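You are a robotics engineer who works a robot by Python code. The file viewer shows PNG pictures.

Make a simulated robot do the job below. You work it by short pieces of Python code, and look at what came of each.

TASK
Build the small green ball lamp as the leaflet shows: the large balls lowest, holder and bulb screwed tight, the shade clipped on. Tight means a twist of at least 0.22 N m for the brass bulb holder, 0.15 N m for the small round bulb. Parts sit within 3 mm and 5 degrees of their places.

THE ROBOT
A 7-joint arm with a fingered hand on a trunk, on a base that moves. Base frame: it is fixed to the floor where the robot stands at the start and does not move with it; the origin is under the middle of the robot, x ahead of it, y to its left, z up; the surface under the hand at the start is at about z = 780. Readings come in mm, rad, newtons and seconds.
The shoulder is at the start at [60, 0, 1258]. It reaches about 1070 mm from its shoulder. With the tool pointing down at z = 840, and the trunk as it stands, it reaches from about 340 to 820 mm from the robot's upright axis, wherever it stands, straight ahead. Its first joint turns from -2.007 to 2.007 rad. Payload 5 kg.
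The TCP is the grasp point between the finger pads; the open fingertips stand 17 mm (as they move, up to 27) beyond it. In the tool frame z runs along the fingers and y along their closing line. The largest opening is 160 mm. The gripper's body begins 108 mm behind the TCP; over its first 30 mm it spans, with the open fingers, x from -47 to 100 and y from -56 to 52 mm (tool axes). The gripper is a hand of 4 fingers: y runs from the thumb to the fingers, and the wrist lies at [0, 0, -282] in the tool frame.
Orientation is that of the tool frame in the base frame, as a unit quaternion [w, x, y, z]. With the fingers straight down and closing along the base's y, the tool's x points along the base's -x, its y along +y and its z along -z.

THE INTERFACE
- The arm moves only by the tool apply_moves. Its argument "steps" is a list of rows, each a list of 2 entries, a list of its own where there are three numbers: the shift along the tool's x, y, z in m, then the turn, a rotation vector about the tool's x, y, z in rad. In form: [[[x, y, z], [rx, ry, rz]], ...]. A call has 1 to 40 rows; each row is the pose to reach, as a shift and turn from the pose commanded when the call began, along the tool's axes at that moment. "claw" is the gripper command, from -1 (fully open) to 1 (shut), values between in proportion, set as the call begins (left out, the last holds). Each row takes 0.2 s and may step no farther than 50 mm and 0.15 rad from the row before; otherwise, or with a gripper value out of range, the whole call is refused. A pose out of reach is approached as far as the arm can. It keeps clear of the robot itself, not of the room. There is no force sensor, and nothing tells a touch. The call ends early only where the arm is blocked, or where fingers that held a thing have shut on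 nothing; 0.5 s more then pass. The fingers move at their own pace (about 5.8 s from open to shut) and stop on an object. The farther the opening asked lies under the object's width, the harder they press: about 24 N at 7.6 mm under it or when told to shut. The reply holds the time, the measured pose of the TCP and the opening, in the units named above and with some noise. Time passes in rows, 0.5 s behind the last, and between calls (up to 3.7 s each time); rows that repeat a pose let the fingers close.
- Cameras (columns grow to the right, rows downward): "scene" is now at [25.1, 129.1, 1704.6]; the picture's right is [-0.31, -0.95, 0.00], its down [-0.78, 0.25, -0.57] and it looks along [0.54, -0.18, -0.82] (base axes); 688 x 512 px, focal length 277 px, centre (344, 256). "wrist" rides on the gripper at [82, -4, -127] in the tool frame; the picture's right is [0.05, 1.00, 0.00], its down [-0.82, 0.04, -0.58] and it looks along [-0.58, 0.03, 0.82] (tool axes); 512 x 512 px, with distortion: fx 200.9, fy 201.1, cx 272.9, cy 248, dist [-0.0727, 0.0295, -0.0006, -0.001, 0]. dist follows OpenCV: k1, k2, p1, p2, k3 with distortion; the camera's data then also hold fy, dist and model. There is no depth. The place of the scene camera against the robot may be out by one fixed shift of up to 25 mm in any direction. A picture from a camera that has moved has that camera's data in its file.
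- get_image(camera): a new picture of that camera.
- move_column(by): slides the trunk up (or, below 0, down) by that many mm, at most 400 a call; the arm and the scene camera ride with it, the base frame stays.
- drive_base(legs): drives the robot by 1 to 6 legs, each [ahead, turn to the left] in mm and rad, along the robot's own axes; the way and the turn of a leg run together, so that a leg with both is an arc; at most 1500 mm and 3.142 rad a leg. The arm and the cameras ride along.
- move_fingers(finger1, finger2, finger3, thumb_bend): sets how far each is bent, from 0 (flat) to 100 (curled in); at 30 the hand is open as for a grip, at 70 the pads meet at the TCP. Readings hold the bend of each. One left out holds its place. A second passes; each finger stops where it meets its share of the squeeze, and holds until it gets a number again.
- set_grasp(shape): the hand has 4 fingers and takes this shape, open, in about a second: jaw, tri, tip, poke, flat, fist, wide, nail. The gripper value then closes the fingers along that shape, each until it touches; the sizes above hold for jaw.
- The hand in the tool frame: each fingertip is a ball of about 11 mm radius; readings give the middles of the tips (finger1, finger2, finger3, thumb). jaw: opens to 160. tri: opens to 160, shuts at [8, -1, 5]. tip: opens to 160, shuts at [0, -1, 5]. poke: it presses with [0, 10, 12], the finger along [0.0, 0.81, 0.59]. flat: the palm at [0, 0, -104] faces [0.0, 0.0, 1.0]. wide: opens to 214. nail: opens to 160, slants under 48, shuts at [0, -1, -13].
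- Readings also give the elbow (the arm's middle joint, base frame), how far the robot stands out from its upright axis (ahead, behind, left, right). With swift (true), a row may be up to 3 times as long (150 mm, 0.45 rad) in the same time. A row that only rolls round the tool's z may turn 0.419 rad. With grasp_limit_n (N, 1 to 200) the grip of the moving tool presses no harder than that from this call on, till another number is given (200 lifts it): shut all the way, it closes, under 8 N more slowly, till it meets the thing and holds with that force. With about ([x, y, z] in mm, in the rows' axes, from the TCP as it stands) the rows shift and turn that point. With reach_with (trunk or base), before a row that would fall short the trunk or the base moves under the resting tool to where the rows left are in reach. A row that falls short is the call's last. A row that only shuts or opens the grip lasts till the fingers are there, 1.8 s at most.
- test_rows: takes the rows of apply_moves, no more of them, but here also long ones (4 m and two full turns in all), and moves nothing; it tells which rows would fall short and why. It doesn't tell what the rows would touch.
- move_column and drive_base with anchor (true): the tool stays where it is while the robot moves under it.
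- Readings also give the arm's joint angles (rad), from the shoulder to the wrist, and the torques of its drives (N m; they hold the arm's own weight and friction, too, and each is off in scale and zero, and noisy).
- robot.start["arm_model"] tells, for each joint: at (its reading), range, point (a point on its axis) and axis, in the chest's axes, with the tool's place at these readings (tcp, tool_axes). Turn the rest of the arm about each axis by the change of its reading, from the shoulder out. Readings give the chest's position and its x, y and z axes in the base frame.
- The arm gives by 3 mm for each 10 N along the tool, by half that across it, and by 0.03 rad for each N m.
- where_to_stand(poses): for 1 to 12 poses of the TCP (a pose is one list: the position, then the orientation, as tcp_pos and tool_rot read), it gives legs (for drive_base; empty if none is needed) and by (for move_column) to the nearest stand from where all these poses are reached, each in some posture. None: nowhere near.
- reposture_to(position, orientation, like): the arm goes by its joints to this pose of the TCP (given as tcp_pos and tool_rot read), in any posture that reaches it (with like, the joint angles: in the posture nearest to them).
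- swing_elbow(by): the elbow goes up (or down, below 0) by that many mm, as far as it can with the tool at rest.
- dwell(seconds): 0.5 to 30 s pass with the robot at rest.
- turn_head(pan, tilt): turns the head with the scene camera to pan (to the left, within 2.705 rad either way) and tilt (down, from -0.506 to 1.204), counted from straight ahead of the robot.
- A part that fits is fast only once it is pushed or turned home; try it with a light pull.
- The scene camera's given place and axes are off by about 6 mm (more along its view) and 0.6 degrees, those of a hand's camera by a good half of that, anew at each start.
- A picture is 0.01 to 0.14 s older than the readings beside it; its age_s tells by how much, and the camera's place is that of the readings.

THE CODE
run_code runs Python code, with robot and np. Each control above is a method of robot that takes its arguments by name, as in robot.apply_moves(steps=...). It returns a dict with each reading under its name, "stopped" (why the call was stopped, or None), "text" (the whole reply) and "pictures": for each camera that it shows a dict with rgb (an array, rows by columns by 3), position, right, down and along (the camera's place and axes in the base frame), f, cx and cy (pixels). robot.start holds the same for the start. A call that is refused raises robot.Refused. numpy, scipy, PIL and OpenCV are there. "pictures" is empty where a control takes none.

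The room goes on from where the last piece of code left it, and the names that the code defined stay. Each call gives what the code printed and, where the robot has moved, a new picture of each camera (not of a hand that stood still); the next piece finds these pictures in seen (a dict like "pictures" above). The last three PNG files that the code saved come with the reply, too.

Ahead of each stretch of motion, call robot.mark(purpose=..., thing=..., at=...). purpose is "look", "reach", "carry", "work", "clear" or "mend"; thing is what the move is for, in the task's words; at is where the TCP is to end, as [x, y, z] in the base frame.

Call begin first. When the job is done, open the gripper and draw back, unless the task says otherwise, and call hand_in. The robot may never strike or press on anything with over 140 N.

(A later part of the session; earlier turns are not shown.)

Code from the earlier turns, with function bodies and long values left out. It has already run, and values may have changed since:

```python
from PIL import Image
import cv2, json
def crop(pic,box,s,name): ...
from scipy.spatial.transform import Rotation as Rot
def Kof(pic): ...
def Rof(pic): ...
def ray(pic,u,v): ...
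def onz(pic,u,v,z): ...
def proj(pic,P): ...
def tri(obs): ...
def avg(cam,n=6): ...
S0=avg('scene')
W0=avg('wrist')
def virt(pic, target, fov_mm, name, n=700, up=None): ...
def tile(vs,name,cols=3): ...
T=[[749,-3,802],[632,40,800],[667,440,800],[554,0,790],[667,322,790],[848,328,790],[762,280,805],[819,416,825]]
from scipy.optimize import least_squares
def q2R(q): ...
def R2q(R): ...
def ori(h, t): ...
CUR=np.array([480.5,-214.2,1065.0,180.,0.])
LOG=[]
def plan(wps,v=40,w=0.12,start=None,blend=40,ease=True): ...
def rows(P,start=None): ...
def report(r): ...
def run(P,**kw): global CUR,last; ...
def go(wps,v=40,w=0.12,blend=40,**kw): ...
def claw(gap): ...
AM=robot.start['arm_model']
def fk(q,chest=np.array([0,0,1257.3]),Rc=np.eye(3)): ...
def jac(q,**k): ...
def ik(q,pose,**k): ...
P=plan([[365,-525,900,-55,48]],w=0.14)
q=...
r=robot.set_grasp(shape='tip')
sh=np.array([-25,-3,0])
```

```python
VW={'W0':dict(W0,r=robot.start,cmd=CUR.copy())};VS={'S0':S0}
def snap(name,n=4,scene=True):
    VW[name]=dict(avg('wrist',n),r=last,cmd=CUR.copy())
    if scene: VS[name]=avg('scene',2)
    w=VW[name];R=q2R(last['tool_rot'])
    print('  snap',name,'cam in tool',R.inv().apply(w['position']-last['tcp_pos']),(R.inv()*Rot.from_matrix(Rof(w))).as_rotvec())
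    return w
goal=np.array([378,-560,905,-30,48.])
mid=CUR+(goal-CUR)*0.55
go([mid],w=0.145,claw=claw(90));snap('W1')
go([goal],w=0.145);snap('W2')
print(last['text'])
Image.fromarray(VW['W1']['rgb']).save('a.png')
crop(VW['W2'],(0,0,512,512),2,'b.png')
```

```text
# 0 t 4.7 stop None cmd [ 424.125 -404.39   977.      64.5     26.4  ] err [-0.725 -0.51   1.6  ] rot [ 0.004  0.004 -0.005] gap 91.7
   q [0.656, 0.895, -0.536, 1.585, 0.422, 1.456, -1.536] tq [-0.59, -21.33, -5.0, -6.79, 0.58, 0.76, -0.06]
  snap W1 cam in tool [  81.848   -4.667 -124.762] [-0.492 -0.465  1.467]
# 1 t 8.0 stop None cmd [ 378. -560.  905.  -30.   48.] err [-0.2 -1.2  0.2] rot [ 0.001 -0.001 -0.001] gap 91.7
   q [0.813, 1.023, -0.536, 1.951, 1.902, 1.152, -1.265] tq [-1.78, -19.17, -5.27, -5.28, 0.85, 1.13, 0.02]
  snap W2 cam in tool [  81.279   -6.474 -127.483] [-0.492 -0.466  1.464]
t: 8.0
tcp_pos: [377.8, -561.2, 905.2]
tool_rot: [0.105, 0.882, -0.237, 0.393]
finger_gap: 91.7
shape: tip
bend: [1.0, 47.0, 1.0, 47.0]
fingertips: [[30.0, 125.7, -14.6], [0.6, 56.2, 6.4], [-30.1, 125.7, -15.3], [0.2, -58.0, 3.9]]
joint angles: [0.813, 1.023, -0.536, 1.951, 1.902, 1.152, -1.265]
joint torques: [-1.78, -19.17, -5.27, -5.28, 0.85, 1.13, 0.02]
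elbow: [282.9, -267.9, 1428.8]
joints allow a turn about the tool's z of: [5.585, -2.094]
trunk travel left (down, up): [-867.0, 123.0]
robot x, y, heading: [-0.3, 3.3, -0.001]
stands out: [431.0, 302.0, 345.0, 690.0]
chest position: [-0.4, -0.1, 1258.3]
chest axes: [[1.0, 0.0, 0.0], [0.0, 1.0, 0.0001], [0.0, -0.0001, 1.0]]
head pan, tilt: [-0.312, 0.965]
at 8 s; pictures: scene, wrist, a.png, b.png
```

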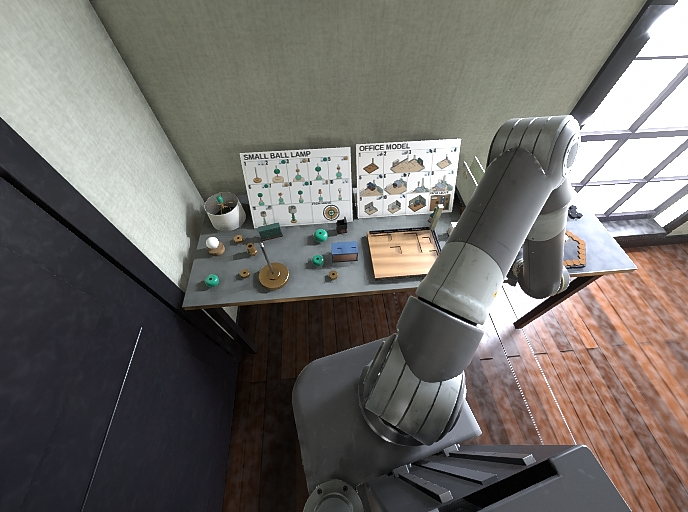

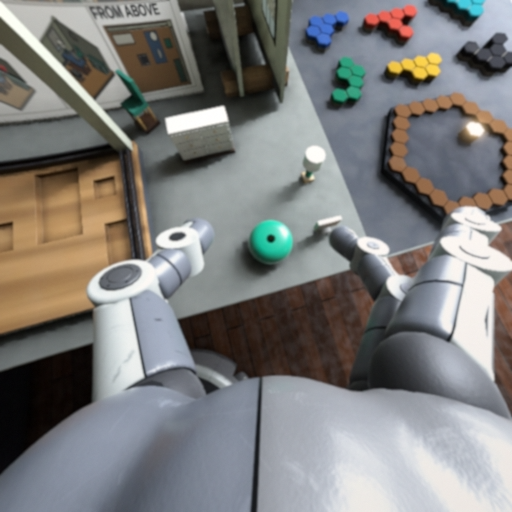

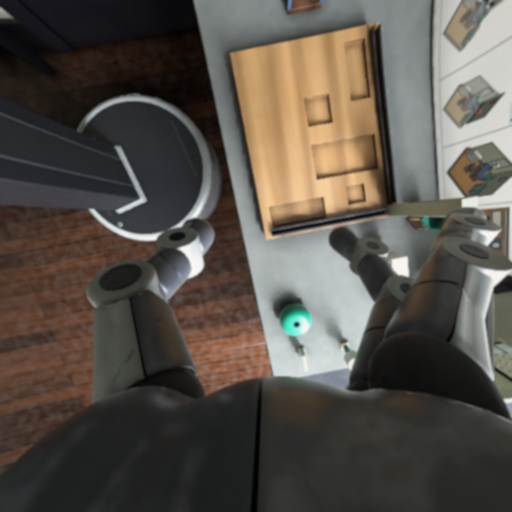

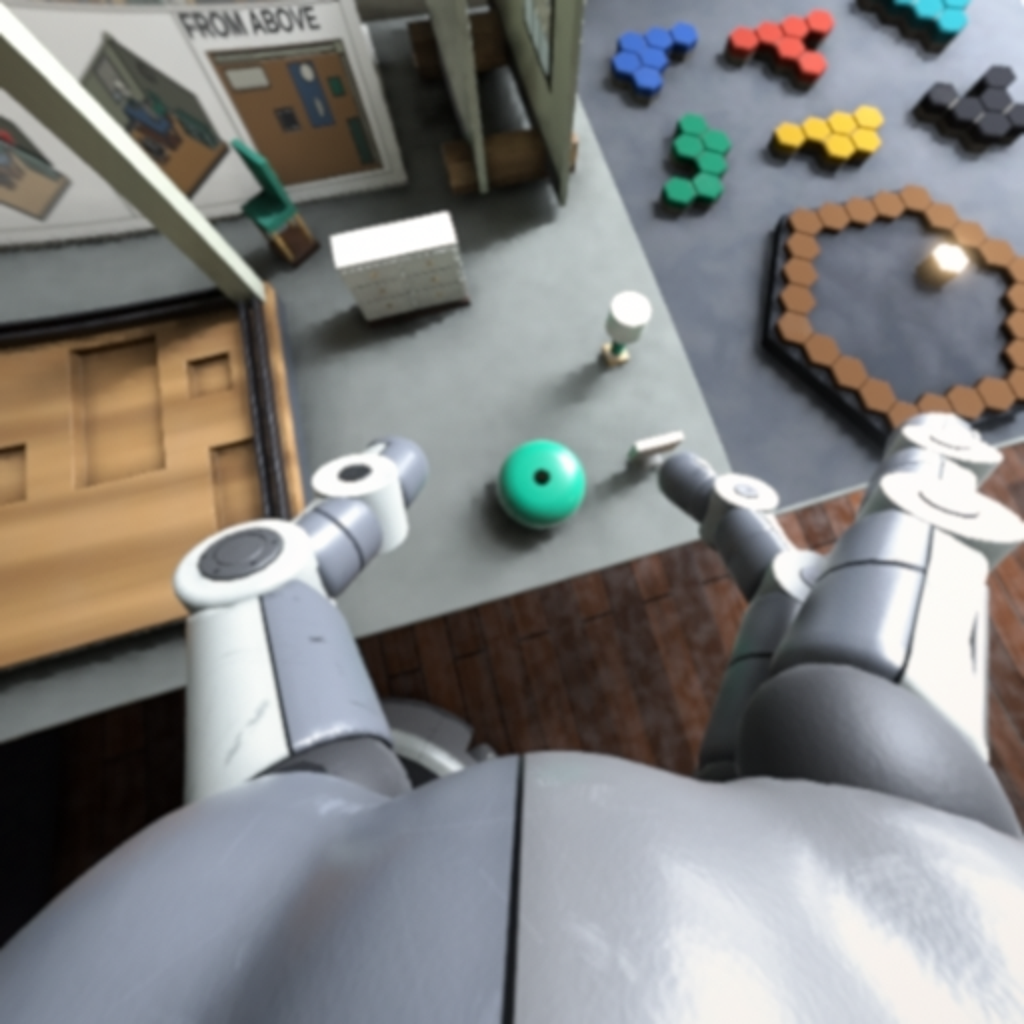

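```python
def ortho(pic,c,size,z,n=800):
    # picture up = +x, left = +y
    uu,vv=np.meshgrid(np.arange(n)+.5,np.arange(n)+.5)
    P=np.stack([c[0]-(vv-n/2)*size/n,c[1]-(uu-n/2)*size/n,np.full_like(uu,z)],-1)
    uv=proj(pic,P.reshape(-1,3)).reshape(n,n,2).astype(np.float32)-.5
    dep=(P-pic['position'])@pic['along'];uv[dep<=0]=-10
    return cv2.remap(pic['rgb'],uv[...,0],uv[...,1],cv2.INTER_CUBIC)
def grid(im,size,step):
    im=im.copy();n=im.shape[0]
    for k in np.arange(-(size//2//step)*step,size/2+1,step):
        x=int(round(n/2+k*n/size))
        if 0<=x<n:
            col=(255,0,0) if abs(k)<1e-6 else (255,255,0)
            im[::3,x]=col;im[x,::3]=col
    return im
tile([grid(ortho(VW[k],[500,-400],500,795,600),500,50) for k in('W0','W1','W2')]+[grid(ortho(VS['W2'],[500,-400],500,795,600),500,50)],'a.png',2)
tile([grid(ortho(VW[k],[398,-571],100,820,400),100,10) for k in('W0','W1','W2')],'b.png',3)
for k in VW:
    w=VW[k];r=w['r'];p,R,_,_=fk(r['joint angles'],np.array(r['chest position']))
    Rc=ori(*w['cmd'][3:]) if k!='W0' else ori(180,0)
    print(k,'fk-tcp',p-r['tcp_pos'],'cam-nominal(tcp)',w['position']-(r['tcp_pos']+q2R(r['tool_rot']).apply([82,-4,-127])),'cam in fk',R.T@(w['position']-p),(Rot.from_matrix(R).inv()*Rot.from_matrix(Rof(w))).as_rotvec(),VS.get(k,S0)['position'])
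```

```text
W0 fk-tcp [-0.732 -0.474  0.75 ] cam-nominal(tcp) [-1.9  1.7  2.1] cam in fk [  83.027   -1.911 -128.441] [-0.49  -0.465  1.466] [  25.1  129.1 1704.6]
W1 fk-tcp [ 0.565  0.299 -1.009] cam-nominal(tcp) [-0.234  1.071 -2.067] cam in fk [  81.853   -4.684 -125.896] [-0.49  -0.467  1.466] [  24.8  128.7 1704.3]
W2 fk-tcp [-0.465  1.124  1.407] cam-nominal(tcp) [ 0.511  2.563 -0.21 ] cam in fk [  80.757   -5.766 -125.903] [-0.493 -0.465  1.467] [  25.1  128.9 1704.1]
at 8 s; pictures: a.png, b.png
```

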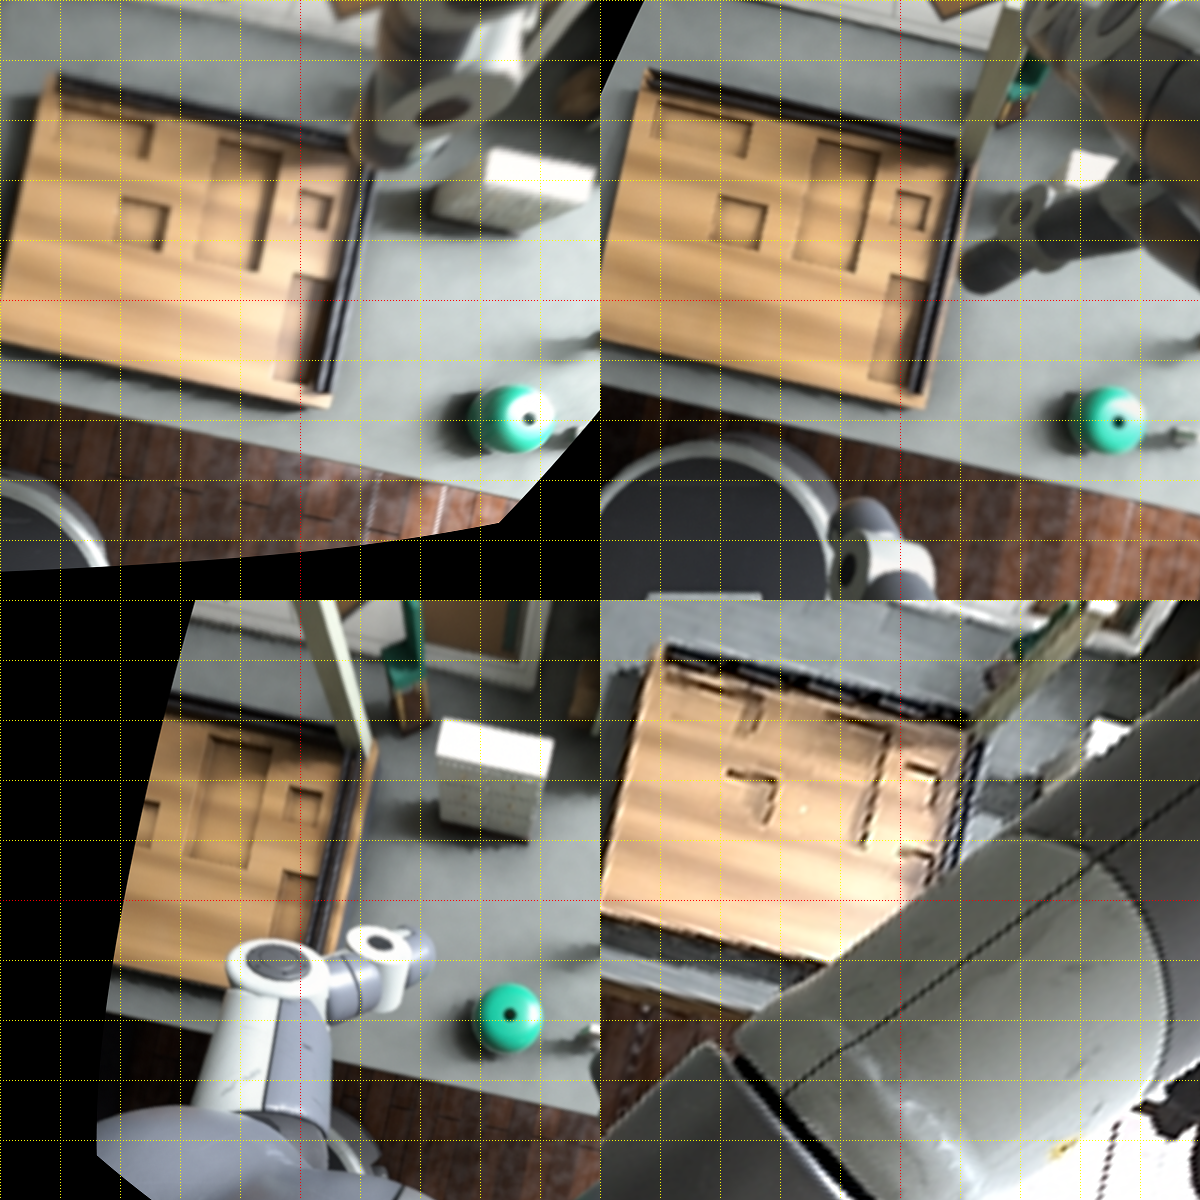

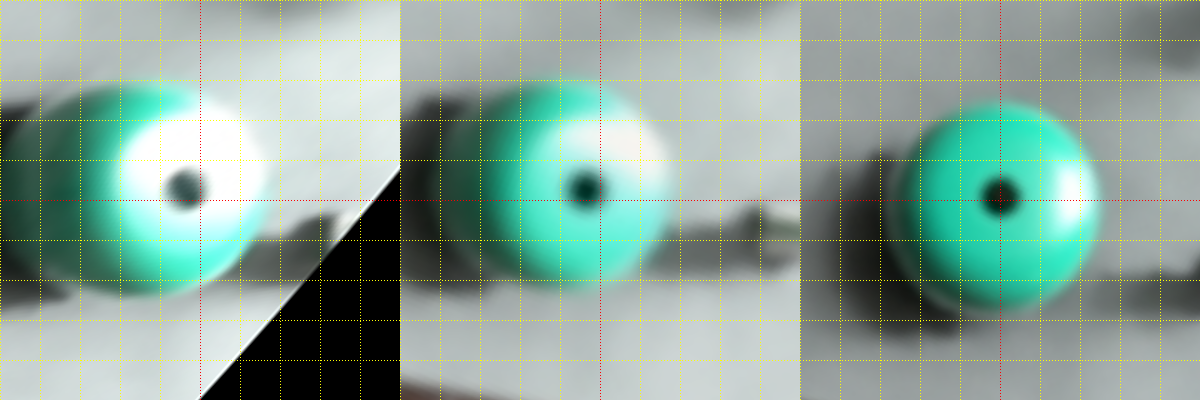

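```python
CAMT=np.array([82,-4,-127.]);CAMR=Rot.from_rotvec([-0.491,-0.4655,1.466])
def toolcam(pic,T=None,R=None):
    T=CAMT if T is None else T;R=CAMR if R is None else R
    M=R.as_matrix();return dict(pic,position=T,right=M[:,0],down=M[:,1],along=M[:,2])
def circ(c,r,axis=(0,0,1),n=48):
    a=np.array(axis,float);a/=np.linalg.norm(a);e=np.cross(a,[1,0,0] if abs(a[0])<.9 else [0,1,0]);e/=np.linalg.norm(e);f=np.cross(a,e)
    t=np.linspace(0,2*np.pi,n,endpoint=False);return np.array(c)+r*(np.cos(t)[:,None]*e+np.sin(t)[:,None]*f)
def sph(pic,c,r,n=48):
    d=np.array(c,float)-pic['position'];D=np.linalg.norm(d);return circ(pic['position']+d*(1-r*r/D/D),r*np.sqrt(1-r*r/D/D),d,n)
def dots(v,P,col=(255,0,0),r=1):
    for u,w in proj(v,P):
        if abs(u)<5000 and abs(w)<5000: cv2.circle(v['rgb'],(int(round((u-.5)*16)),int(round((w-.5)*16))),int(r*16),col,-1,cv2.LINE_AA,4)
vs=[]
for k in('W0','W1','W2'):
    tc=toolcam(VW[k]);ft=VW[k]['r']['fingertips'];print(ft)
    for i in(3,1):
        v=virt(tc,ft[i],50,None,n=400,up=np.array([1.,0,0]));dots(v,sph(v,ft[i],11));vs.append(v)
tile(vs,'a.png',2)
```

```text
[[30.3, 90.0, 6.9], [0.3, 89.8, 6.1], [-30.0, 90.5, 6.6], [0.3, -92.5, 4.3]]
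[[30.0, 125.7, -14.6], [0.6, 56.2, 6.4], [-30.1, 125.7, -15.3], [0.2, -58.0, 3.9]]
[[30.0, 125.7, -14.6], [0.6, 56.2, 6.4], [-30.1, 125.7, -15.3], [0.2, -58.0, 3.9]]
at 8 s; pictures: a.png
```

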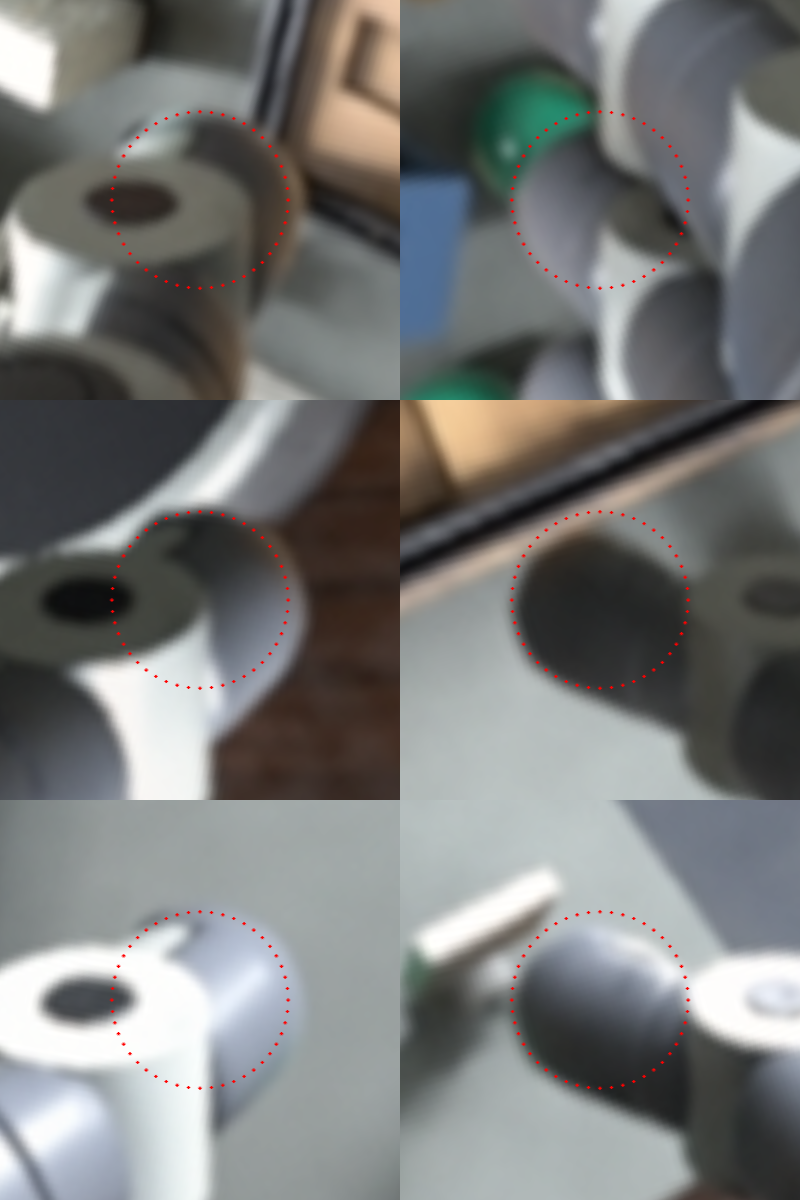

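```python
GC=np.array([0,-0.5,5.])
def at(p,h,t,off=None):
    off=GC if off is None else np.array(off,float)
    return np.r_[np.array(p,float)-ori(h,t).apply(off),h,t]
def cmdcam(w):
    R=ori(*w['cmd'][3:]);M=(R*CAMR).as_matrix()
    return dict(w,position=w['cmd'][:3]+R.apply(CAMT),right=M[:,0],down=M[:,1],along=M[:,2])
w=cmdcam(VW['W2'])
print('monitor',onz(w,316,222,815),onz(w,342,218,815),'edge',onz(w,180,318,780),onz(w,350,270,780),'hole',onz(w,271,238.5,820))
go([at([396,-570,835],-38,48)],v=25,claw=claw(76));w=snap('W3')
print(last['fingertips'])
tile([grid(ortho(w,[398,-571],100,820,500),100,10),grid(ortho(cmdcam(w),[398,-571],100,820,500),100,10)],'a.png',2)
```

```text
monitor [ 393.013 -633.867  815.   ] [ 382.34  -666.895  815.   ] edge [ 368.48  -425.636  780.   ] [ 317.778 -655.24   780.   ] hole [ 398.86  -572.704  820.   ]
# 2 t 9.4 stop None cmd [ 392.764 -568.106  838.346  -38.      48.   ] err [-0.264 -0.194 -1.146] rot [ 0.001 -0.002 -0.001] gap 75.6
   q [0.763, 1.18, -0.494, 1.881, 2.19, 1.098, -1.271] tq [-0.93, -20.42, -6.19, -4.28, 0.97, 1.08, -0.07]
  snap W3 cam in tool [  82.551   -4.303 -128.5  ] [-0.493 -0.465  1.47 ]
[[30.4, 121.7, -13.8], [0.2, 48.3, 6.0], [-30.1, 125.7, -15.3], [0.3, -49.8, 4.8]]
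at 9 s; pictures: scene, wrist, a.png
```

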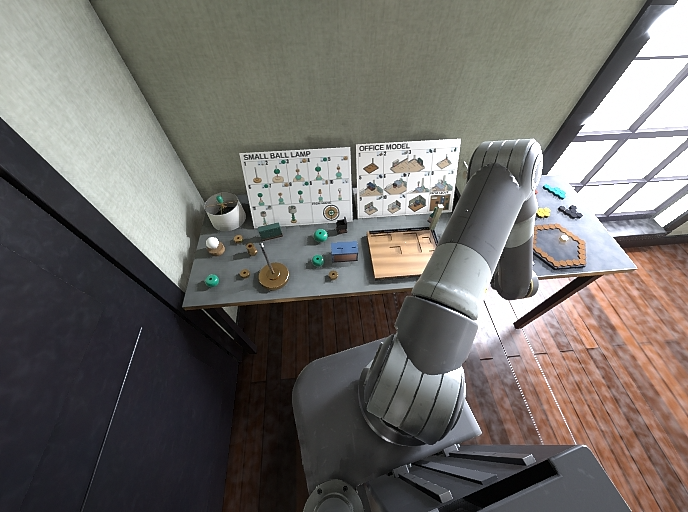

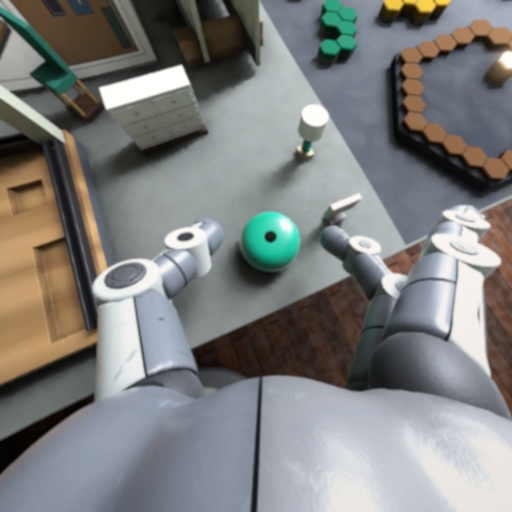

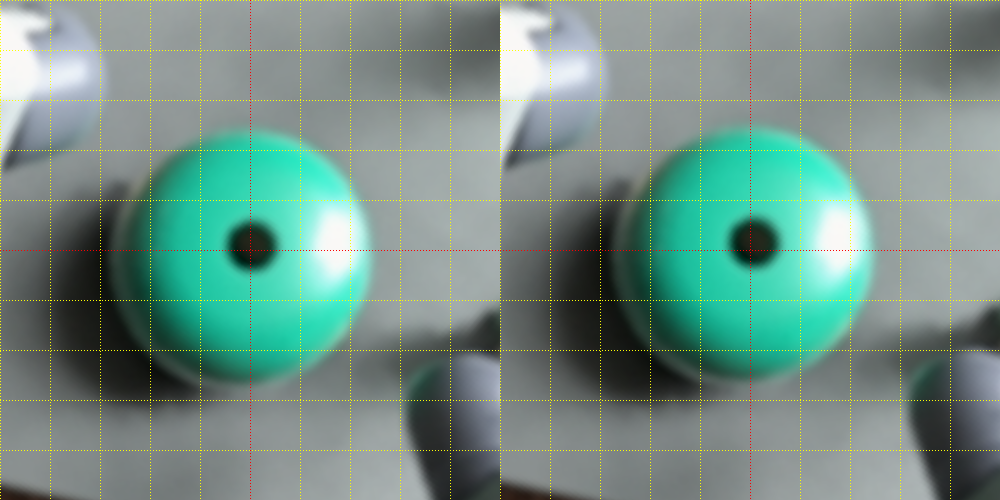

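```python
from scipy.ndimage import map_coordinates, gaussian_filter1d
def best(w):
    # blend of the pose readings
    r=w['r'];p,R,_,_=fk(r['joint angles'],np.array(r['chest position']),np.array(r['chest axes']).T)
    Rs=Rot.concatenate([Rot.from_matrix(R),q2R(r['tool_rot']),Rot.from_matrix(Rof(w))*Rot.from_rotvec([-0.491,-0.4655,1.466]).inv()]).mean()
    t=(p+np.array(r['tcp_pos'])+(w['position']-Rs.apply([82,-4,-127.])))/3
    M=(Rs*CAMR).as_matrix()
    return dict(w,position=t+Rs.apply(CAMT),right=M[:,0],down=M[:,1],along=M[:,2],t=t,R=Rs)
def ell_sil(pic,c,a,b,axis=(0,0,1),n=60):
    ax=np.array(axis,float);ax/=np.linalg.norm(ax);S=a*np.eye(3)+(b-a)*np.outer(ax,ax)
    o=np.linalg.solve(S,pic['position']-np.array(c));D=np.linalg.norm(o)
    return np.array(c)+circ(o/D/D,np.sqrt(1-1/D/D),o,n)@S
def samp(pic,uv):
    return np.stack([map_coordinates(pic['rgb'][...,k].astype(float),[uv[...,1]-.5,uv[...,0]-.5],order=3,mode='nearest') for k in range(3)],-1)
def edges(pic,uv,rng=3,fn=None,closed=True):
    tg=(np.roll(uv,-1,0)-np.roll(uv,1,0)) if closed else np.gradient(uv,axis=0)
    nr=np.stack([tg[:,1],-tg[:,0]],1);nr/=np.linalg.norm(nr,axis=1)[:,None]
    if np.mean(np.sum((uv-uv.mean(0))*nr,1))<0:nr=-nr
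    s=np.arange(-rng-1,rng+1.01,.1);c=samp(pic,uv[:,None]+s[None,:,None]*nr[:,None])
    if fn is None: g=np.linalg.norm(gaussian_filter1d(c,4,axis=1,order=1),axis=2)*10
    else: g=-gaussian_filter1d(fn(c),4,axis=1,order=1)*10
    g[:,:10]=0;g[:,-10:]=0
    i=g.argmax(1);return uv+s[i][:,None]*nr,nr,g.max(1)*((i>11)&(i<len(s)-12))
green=lambda c:(c[...,1]-c[...,0])/(c[...,1]+c[...,0]+20)*200
dark=lambda c:-c.sum(-1)/3
def blob(pic,c,r,fn=dark,axis=(0,0,1),rng=3):
    # fit a circle in the plane through c
    c=np.array(c,float);ax=np.array(axis,float);e=circ([0,0,0],1,ax,4)[:2]
    for it in range(3):
        E,N,g=edges(pic,proj(pic,circ(c,r,ax)),rng if it==0 else 2,fn);ok=g>.25*np.median(g)
        f=lambda x:np.sum((proj(pic,circ(c+x[:2]@e,x[2],ax))-E)*N,1)[ok]
        s=least_squares(f,[0,0,r],loss='cauchy',f_scale=.25);c=c+s.x[:2]@e;r=s.x[2]
    return c,r,np.median(abs(s.fun))
obs=[]
for k,c in(('W0',[401,-568,820]),('W1',[400.5,-568,820]),('W2',[399,-572,820]),('W3',[399,-571.5,820])):
    w=best(VW[k]);c,r,e=blob(w,c,5);print(k,c,r,e);obs.append((w,*proj(w,c)[0]))
print(tri(obs))
def fitball(w,c,a,b,axis=(0,0,1),fn=None,mask=None,rng=3):
    c=np.array(c,float)
    for it in range(3):
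        S=ell_sil(w,c,a,b,axis);E,N,g=edges(w,proj(w,S),rng if it==0 else 2,fn);ok=g>.4*np.median(g)
        if mask is not None: ok&=mask(S-c)
        s=least_squares(lambda x:np.sum((proj(w,ell_sil(w,x,a,b,axis))-E)*N,1)[ok],c,loss='cauchy',f_scale=.25);c=s.x
    return c,np.median(abs(s.fun))
obs=[];vs=[]
for k in('W0','W1','W2','W3'):
    w=best(VW[k]);c,e=fitball(w,[400,-569.5,801],28,22);print(k,c,e,w['t']-w['cmd'][:3]);obs.append((w,*proj(w,c)[0]))
    v=virt(w,c,90,None,n=500);dots(v,ell_sil(v,c,28,22));vs.append(v)
print(tri(obs));tile(vs,'a.png',2)
```

```text
W0 [ 401.604 -567.308  820.   ] 4.570357224489204 0.18730998122954054
W1 [ 400.691 -568.785  820.   ] 3.9654863690975835 0.011047662409288695
W2 [ 398.619 -572.591  820.   ] 4.490342204485479 0.015515004827705667
W3 [ 398.52  -571.873  820.   ] 4.785535070282444 0.015509051375529666
(array([ 400.524, -573.475,  812.774]), [1.23, 0.62, 0.34, 0.48])
W0 [ 400.234 -561.235  809.63 ] 0.37362952908913877 [-0.36   0.382  0.561]
W1 [ 400.715 -564.761  809.938] 0.2914959397044711 [-0.551 -0.054  0.562]
W2 [ 397.972 -571.671  807.095] 0.2086154711323001 [-0.226  0.055  0.569]
W3 [ 398.558 -571.748  803.646] 0.215773581079041 [-0.876 -0.047 -0.136]
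(array([ 400.027, -572.935,  796.309]), [0.34, 0.71, 0.36, 0.08])
at 9 s; pictures: a.png
```

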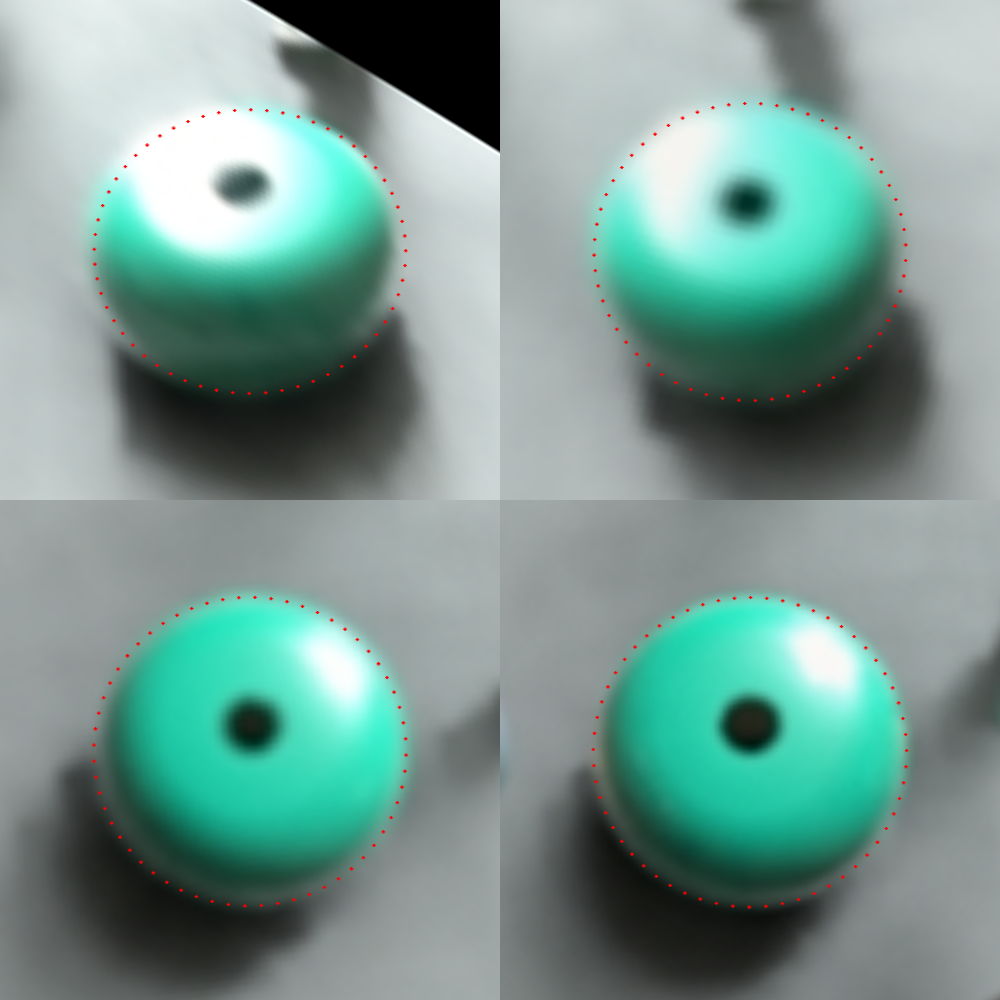

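```python
def handmask(w):
    m=np.ones((512,512),np.uint8)
    cv2.fillPoly(m,[np.array([(0,512),(0,465),(85,395),(85,275),(110,225),(160,210),(235,205),(245,250),(215,290),(185,310),(215,380),(260,368),(335,372),(350,300),(300,255),(305,215),(380,180),(480,195),(512,250),(512,512)])],0)
    return m
def feats(w,z=790):
    if 'kp' in w: return
    b=best(w);h=b['position'][2]-z;n=1100;size=h*4.4;c=b['position'][:2]
    im=ortho(b,c,size,z,n)
    mk=ortho(dict(b,rgb=handmask(w)*255),c,size,z,n);mk=cv2.erode((mk>200).astype(np.uint8),np.ones((9,9)))
    g=cv2.cvtColor(im,cv2.COLOR_RGB2GRAY);g=(255*(g/255.)**.7).astype(np.uint8)
    s=cv2.SIFT_create(contrastThreshold=.012,edgeThreshold=6,enable_precise_upscale=True);kp=[k for k in s.detect(g,mk) if k.size<14]
    sn=set();kk=[]
    for k in kp:
        if k.pt not in sn: sn.add(k.pt);k.angle=0;kk.append(k)
    kk,de=s.compute(g,kk);xy=np.array([k.pt for k in kk])+.5
    P=np.stack([c[0]-(xy[:,1]-n/2)*size/n,c[1]-(xy[:,0]-n/2)*size/n,np.full(len(xy),z)],1)
    w['kp']=proj(b,P);w['de']=de
def rays(pic,uv):
    xy=cv2.undistortPointsIter(np.array(uv,float).reshape(-1,1,2),Kof(pic),np.array(pic.get('dist',np.zeros(5)),float),None,None,(3,50,1e-9))[:,0]
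    d=np.c_[xy,np.ones(len(xy))];return d/np.linalg.norm(d,axis=1)[:,None]
MT={}
def match(a,b):
    if (a,b) in MT:return MT[a,b]
    A,B=VW[a],VW[b];feats(A);feats(B)
    ms=[m for m,n in cv2.BFMatcher().knnMatch(A['de'],B['de'],2) if m.distance<.75*n.distance]
    if len(ms)<2: MT[a,b]=(np.zeros((0,3)),np.zeros((0,3)));return MT[a,b]
    da=rays(A,A['kp'][[m.queryIdx for m in ms]]);db=rays(B,B['kp'][[m.trainIdx for m in ms]])
    ba,bb=best(A),best(B);e=epi(ba['position'],da@Rof(ba).T,bb['position'],db@Rof(bb).T);ok=abs(e)<5
    MT[a,b]=(da[ok],db[ok]);return MT[a,b]
def epi(oa,da,ob,db):
    t=(ob-oa)/np.linalg.norm(ob-oa);na=np.cross(t,da);nb=np.cross(t,db)
    return 201*np.sum(na*db,1)/np.sqrt((na**2).sum(1)+(nb**2).sum(1))
def BA(keys,pairs=None,sp=.5,sr=.0015,show=True):
    global CAMT,CAMR
    if pairs is None: pairs=[(a,b) for i,a in enumerate(keys) for b in keys[i+1:]]
    pairs=[p for p in pairs if len(match(*p)[0])>=6]
    B={k:best(VW[k]) for k in keys};R0=Rot.from_rotvec([-0.491,-0.4655,1.466])
    def cams(x):
        T=np.array([82,-4,-127.])+x[:3]*2.5;R=R0*Rot.from_rotvec(x[3:6]*.005);o={}
        for i,k in enumerate(keys):
            y=x[6+6*i:12+6*i];Rt=Rot.from_rotvec(y[3:]*sr)*B[k]['R'];o[k]=(B[k]['t']+y[:3]*sp+Rt.apply(T),(Rt*R).as_matrix(),B[k]['t']+y[:3]*sp,Rt)
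        return T,R,o
    def res(x):
        T,R,o=cams(x)
        return np.concatenate([epi(o[a][0],MT[a,b][0]@o[a][1].T,o[b][0],MT[a,b][1]@o[b][1].T) for a,b in pairs])
    x=np.zeros(6+6*len(keys))
    for s in(2,1,.5,.3,.3):
        wt=1/np.sqrt(s*s+res(x)**2);sol=least_squares(lambda x:np.r_[res(x)*wt,x],x,max_nfev=4);x=sol.x
    T,R,o=cams(x);sd=np.sqrt(np.diag(np.linalg.inv(sol.jac.T@sol.jac)))
    if show:
        print({p:len(MT[p][0]) for p in pairs} if len(pairs)<16 else len(pairs),'med res',np.median(abs(res(x))))
        print('T',T,'+-',sd[:3]*2.5,'dR',x[3:6]*.005,'+-',sd[3:6]*.005)
    out={}
    for k in keys:
        p,M,t,Rt=o[k];out[k]=dict(VW[k],position=p,right=M[:,0],down=M[:,1],along=M[:,2],t=t,R=Rt)
        if show:print('  ',k,'tcp-cmd',t-VW[k]['cmd'][:3],(Rt*ori(*VW[k]['cmd'][3:]).inv()).as_rotvec())
    return T,R,out
T,R,C=BA(['W0','W1','W2','W3'])
print(tri([(C[k],u,v) for k,(w,u,v) in zip(C,obs)]))
```

```text
{('W0', 'W1'): 29, ('W0', 'W2'): 34, ('W0', 'W3'): 17, ('W1', 'W2'): 20, ('W1', 'W3'): 7, ('W2', 'W3'): 79} med res 0.13286189277487293
T [  83.286   -2.334 -127.26 ] +- [0.854 0.839 1.573] dR [-0.004 -0.005  0.002] +- [0.001 0.001 0.003]
   W0 tcp-cmd [-0.375  0.403  0.425] [ 0.001 -0.001 -0.003]
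   W1 tcp-cmd [-0.523 -0.054  0.787] [ 0.003  0.004 -0.002]
   W2 tcp-cmd [-0.311 -0.03   0.366] [ 0.    -0.001 -0.002]
   W3 tcp-cmd [-0.804  0.016 -0.022] [ 0.001 -0.001 -0.002]
(array([ 399.222, -573.457,  796.342]), [1.2, 0.28, 0.63, 0.51])
at 9 s; pictures: none, as the robot has not moved
```

```python
def hold(n=1,**kw): return run(np.array([CUR]*n),**kw)
go([at([400,-573.3,797.5],-38,48)],v=15);snap('W4',scene=False)
r=hold(1,claw=1,grasp_limit_n=12);print(r['fingertips']);snap('W5',scene=False)
vs=[]
for k in('W4','W5'):
    tc=toolcam(VW[k]);up=ori(-38,48).inv().apply([0,0,1]);c,e=fitball(tc,GC,28,20,up);print(c,e,blob(tc,c+up*19,5,axis=up))
    v=virt(tc,GC,130,None,n=650,up=np.array([1.,0,0]));dots(v,ell_sil(v,c,28,20,up));vs.append(v)
tile(vs,'a.png',2)
```

```text
# 3 t 10.7 stop None cmd [ 396.764 -571.406  800.846  -38.      48.   ] err [-0.664  0.306 -0.246] rot [ 0.001 -0.002 -0.001] gap 75.3
   q [0.77, 1.271, -0.476, 1.808, 2.232, 1.107, -1.285] tq [-1.2, -21.0, -5.11, -4.45, 0.9, 1.29, -0.03]
  snap W4 cam in tool [  83.682   -3.642 -126.944] [-0.492 -0.466  1.467]
# 4 t 12.6 stop None cmd [ 396.764 -571.406  800.846  -38.      48.   ] err [-0.464  0.606 -0.146] rot [ 0.001 -0.002 -0.001] gap 50.6
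   q [0.77, 1.271, -0.478, 1.808, 2.234, 1.107, -1.285] tq [-0.72, -19.71, -6.1, -4.3, 0.89, 1.14, 0.02]
[[30.7, 106.9, 0.2], [0.9, 34.6, 6.4], [-29.6, 110.1, -3.3], [0.1, -38.7, 3.8]]
  snap W5 cam in tool [  83.566   -3.721 -126.922] [-0.493 -0.466  1.467]
[0.108 0.189 6.604] 0.21864299940679596 (array([12.968, -0.588, -7.508]), np.float64(4.964280473976952), np.float64(0.008172961409458626))
[ 2.75  -0.671  0.364] 0.19554260237137705 (array([ 16.195,  -0.829, -13.098]), np.float64(4.773767208720896), np.float64(0.014753429429074885))
at 13 s; pictures: scene, wrist, a.png
```

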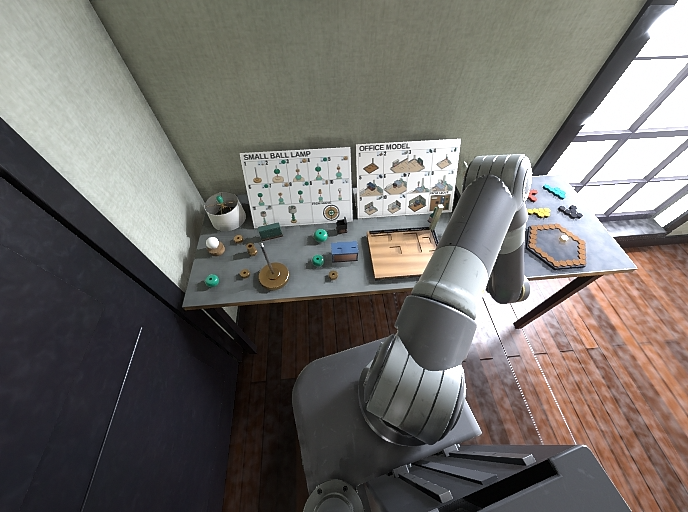

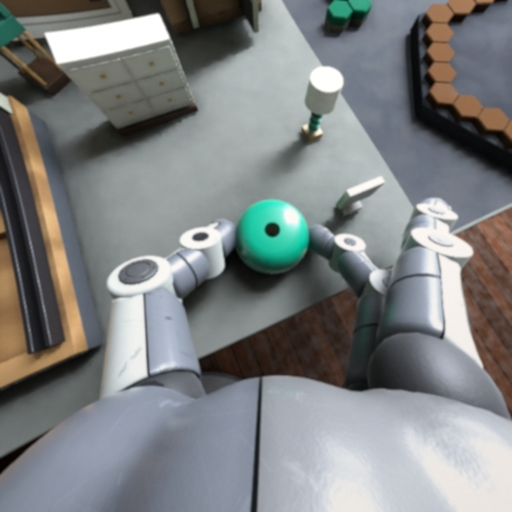

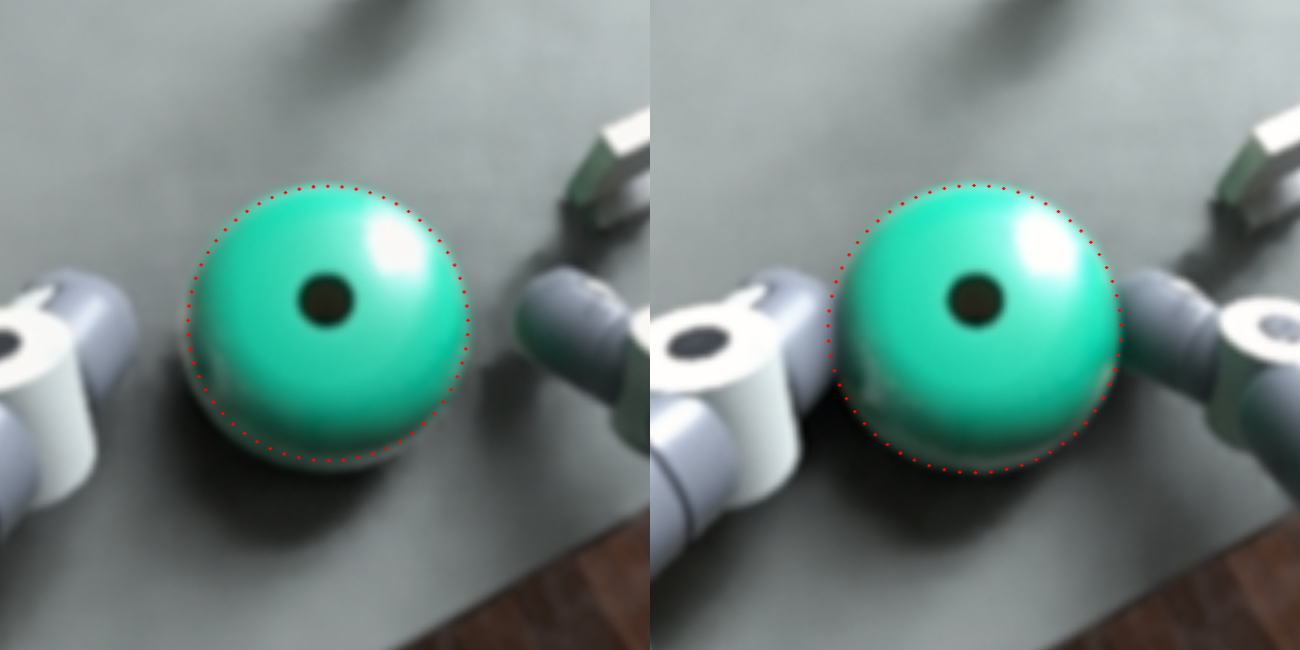

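```python
print('rod foot',onz(W0,456,230.5,803))
robot.mark(purpose='carry',thing='first large green ball',at=[597,212,826])
go([at([398,-560,930],-35,48),at([430,-330,1030],0,48),at([520,20,1050],45,48)],v=42,blend=80);w=snap('W6')
print(last['fingertips'],last['bend'])
crop(w,(0,0,512,512),2,'a.png')
```

```text
rod foot [600.556 223.141 803.   ]
# 5 t 17.1 stop None cmd [ 517.726   17.019 1053.346   45.      48.   ] err [ 0.474 -1.519  0.154] rot [ 0.004  0.001 -0.003] gap 51.1
   q [0.169, 0.38, -0.244, 2.457, 1.417, 0.99, -1.393] tq [-0.5, -13.02, -1.51, -6.0, 0.67, 1.56, -0.05]
  snap W6 cam in tool [  83.403   -5.061 -126.555] [-0.491 -0.466  1.466]
[[29.8, 102.4, 2.4], [0.0, 36.5, 5.8], [-29.9, 100.0, 3.4], [0.1, -38.7, 3.8]] [18.0, 58.0, 22.0, 57.0]
at 17 s; pictures: scene, wrist, a.png
```

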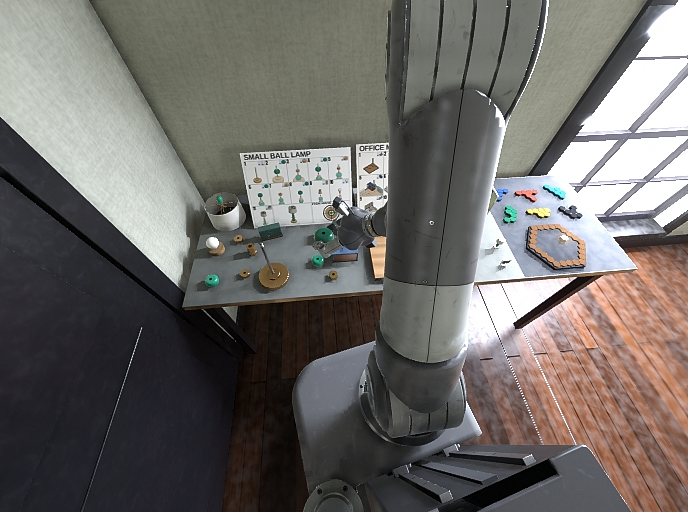

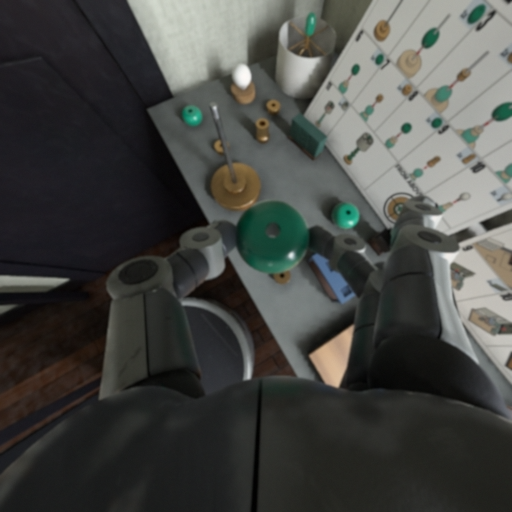

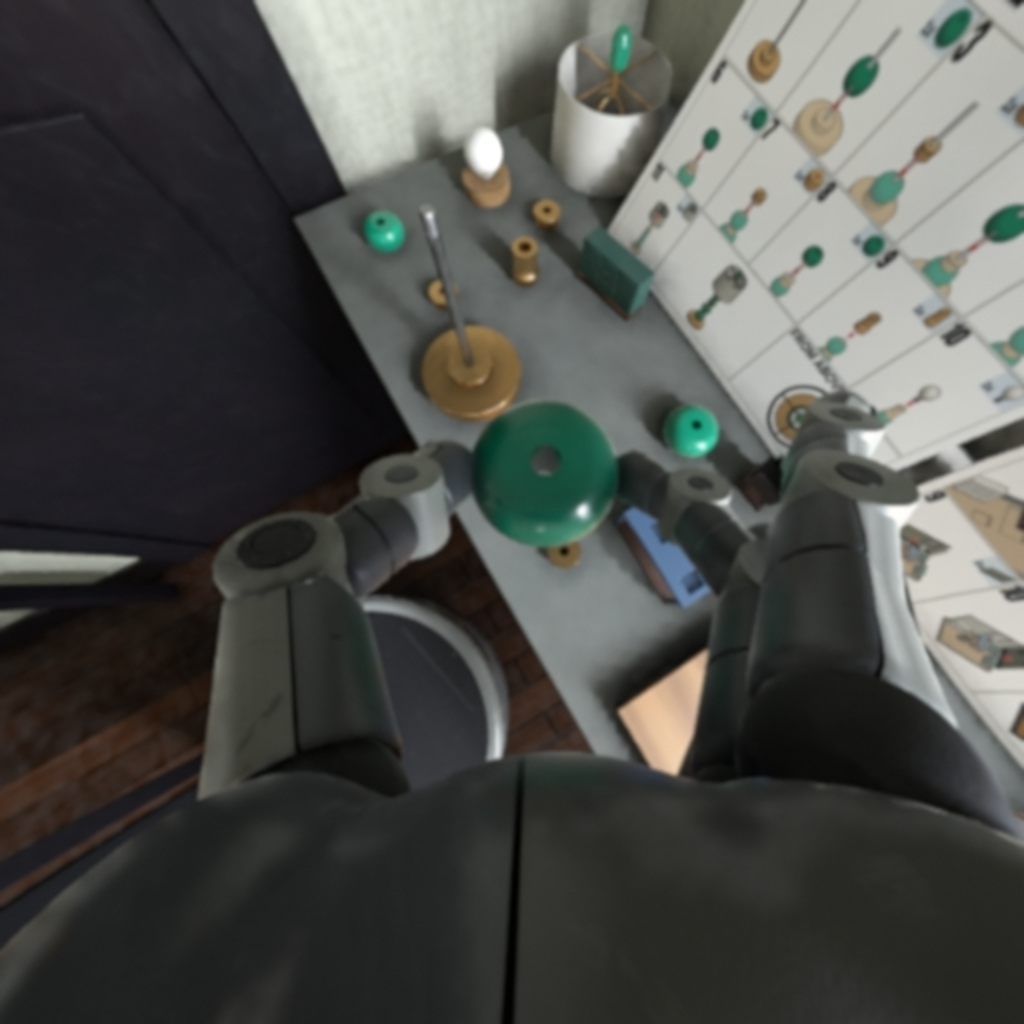

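```python
def onaxis(pic,u,v,xy):
    o,d=ray(pic,u,v);s=(np.array(xy)-o[:2])@d[:2]/(d[:2]@d[:2]);return o+s*d
w=best(VW['W6'])
f,_=tri([(w,234.5,182),(best(VW['W0']),456,230.5)]);print(f,_)
f=onz(w,234.5,182,803);print(f,onaxis(w,213.5,104.5,f[:2]))
v=virt(w,[f[0],f[1],900],260,'a.png',n=1040)
v=virt(w,[850,330,850],400,'b.png',n=1200)
v=virt(w,[850,50,900],560,'c.png',n=1200)
```

```text
[594.777 205.61  816.523] [0.72, 0.72]
[599.254 212.903 803.   ] [599.508 212.774 991.963]
at 17 s; pictures: a.png, b.png, c.png
```

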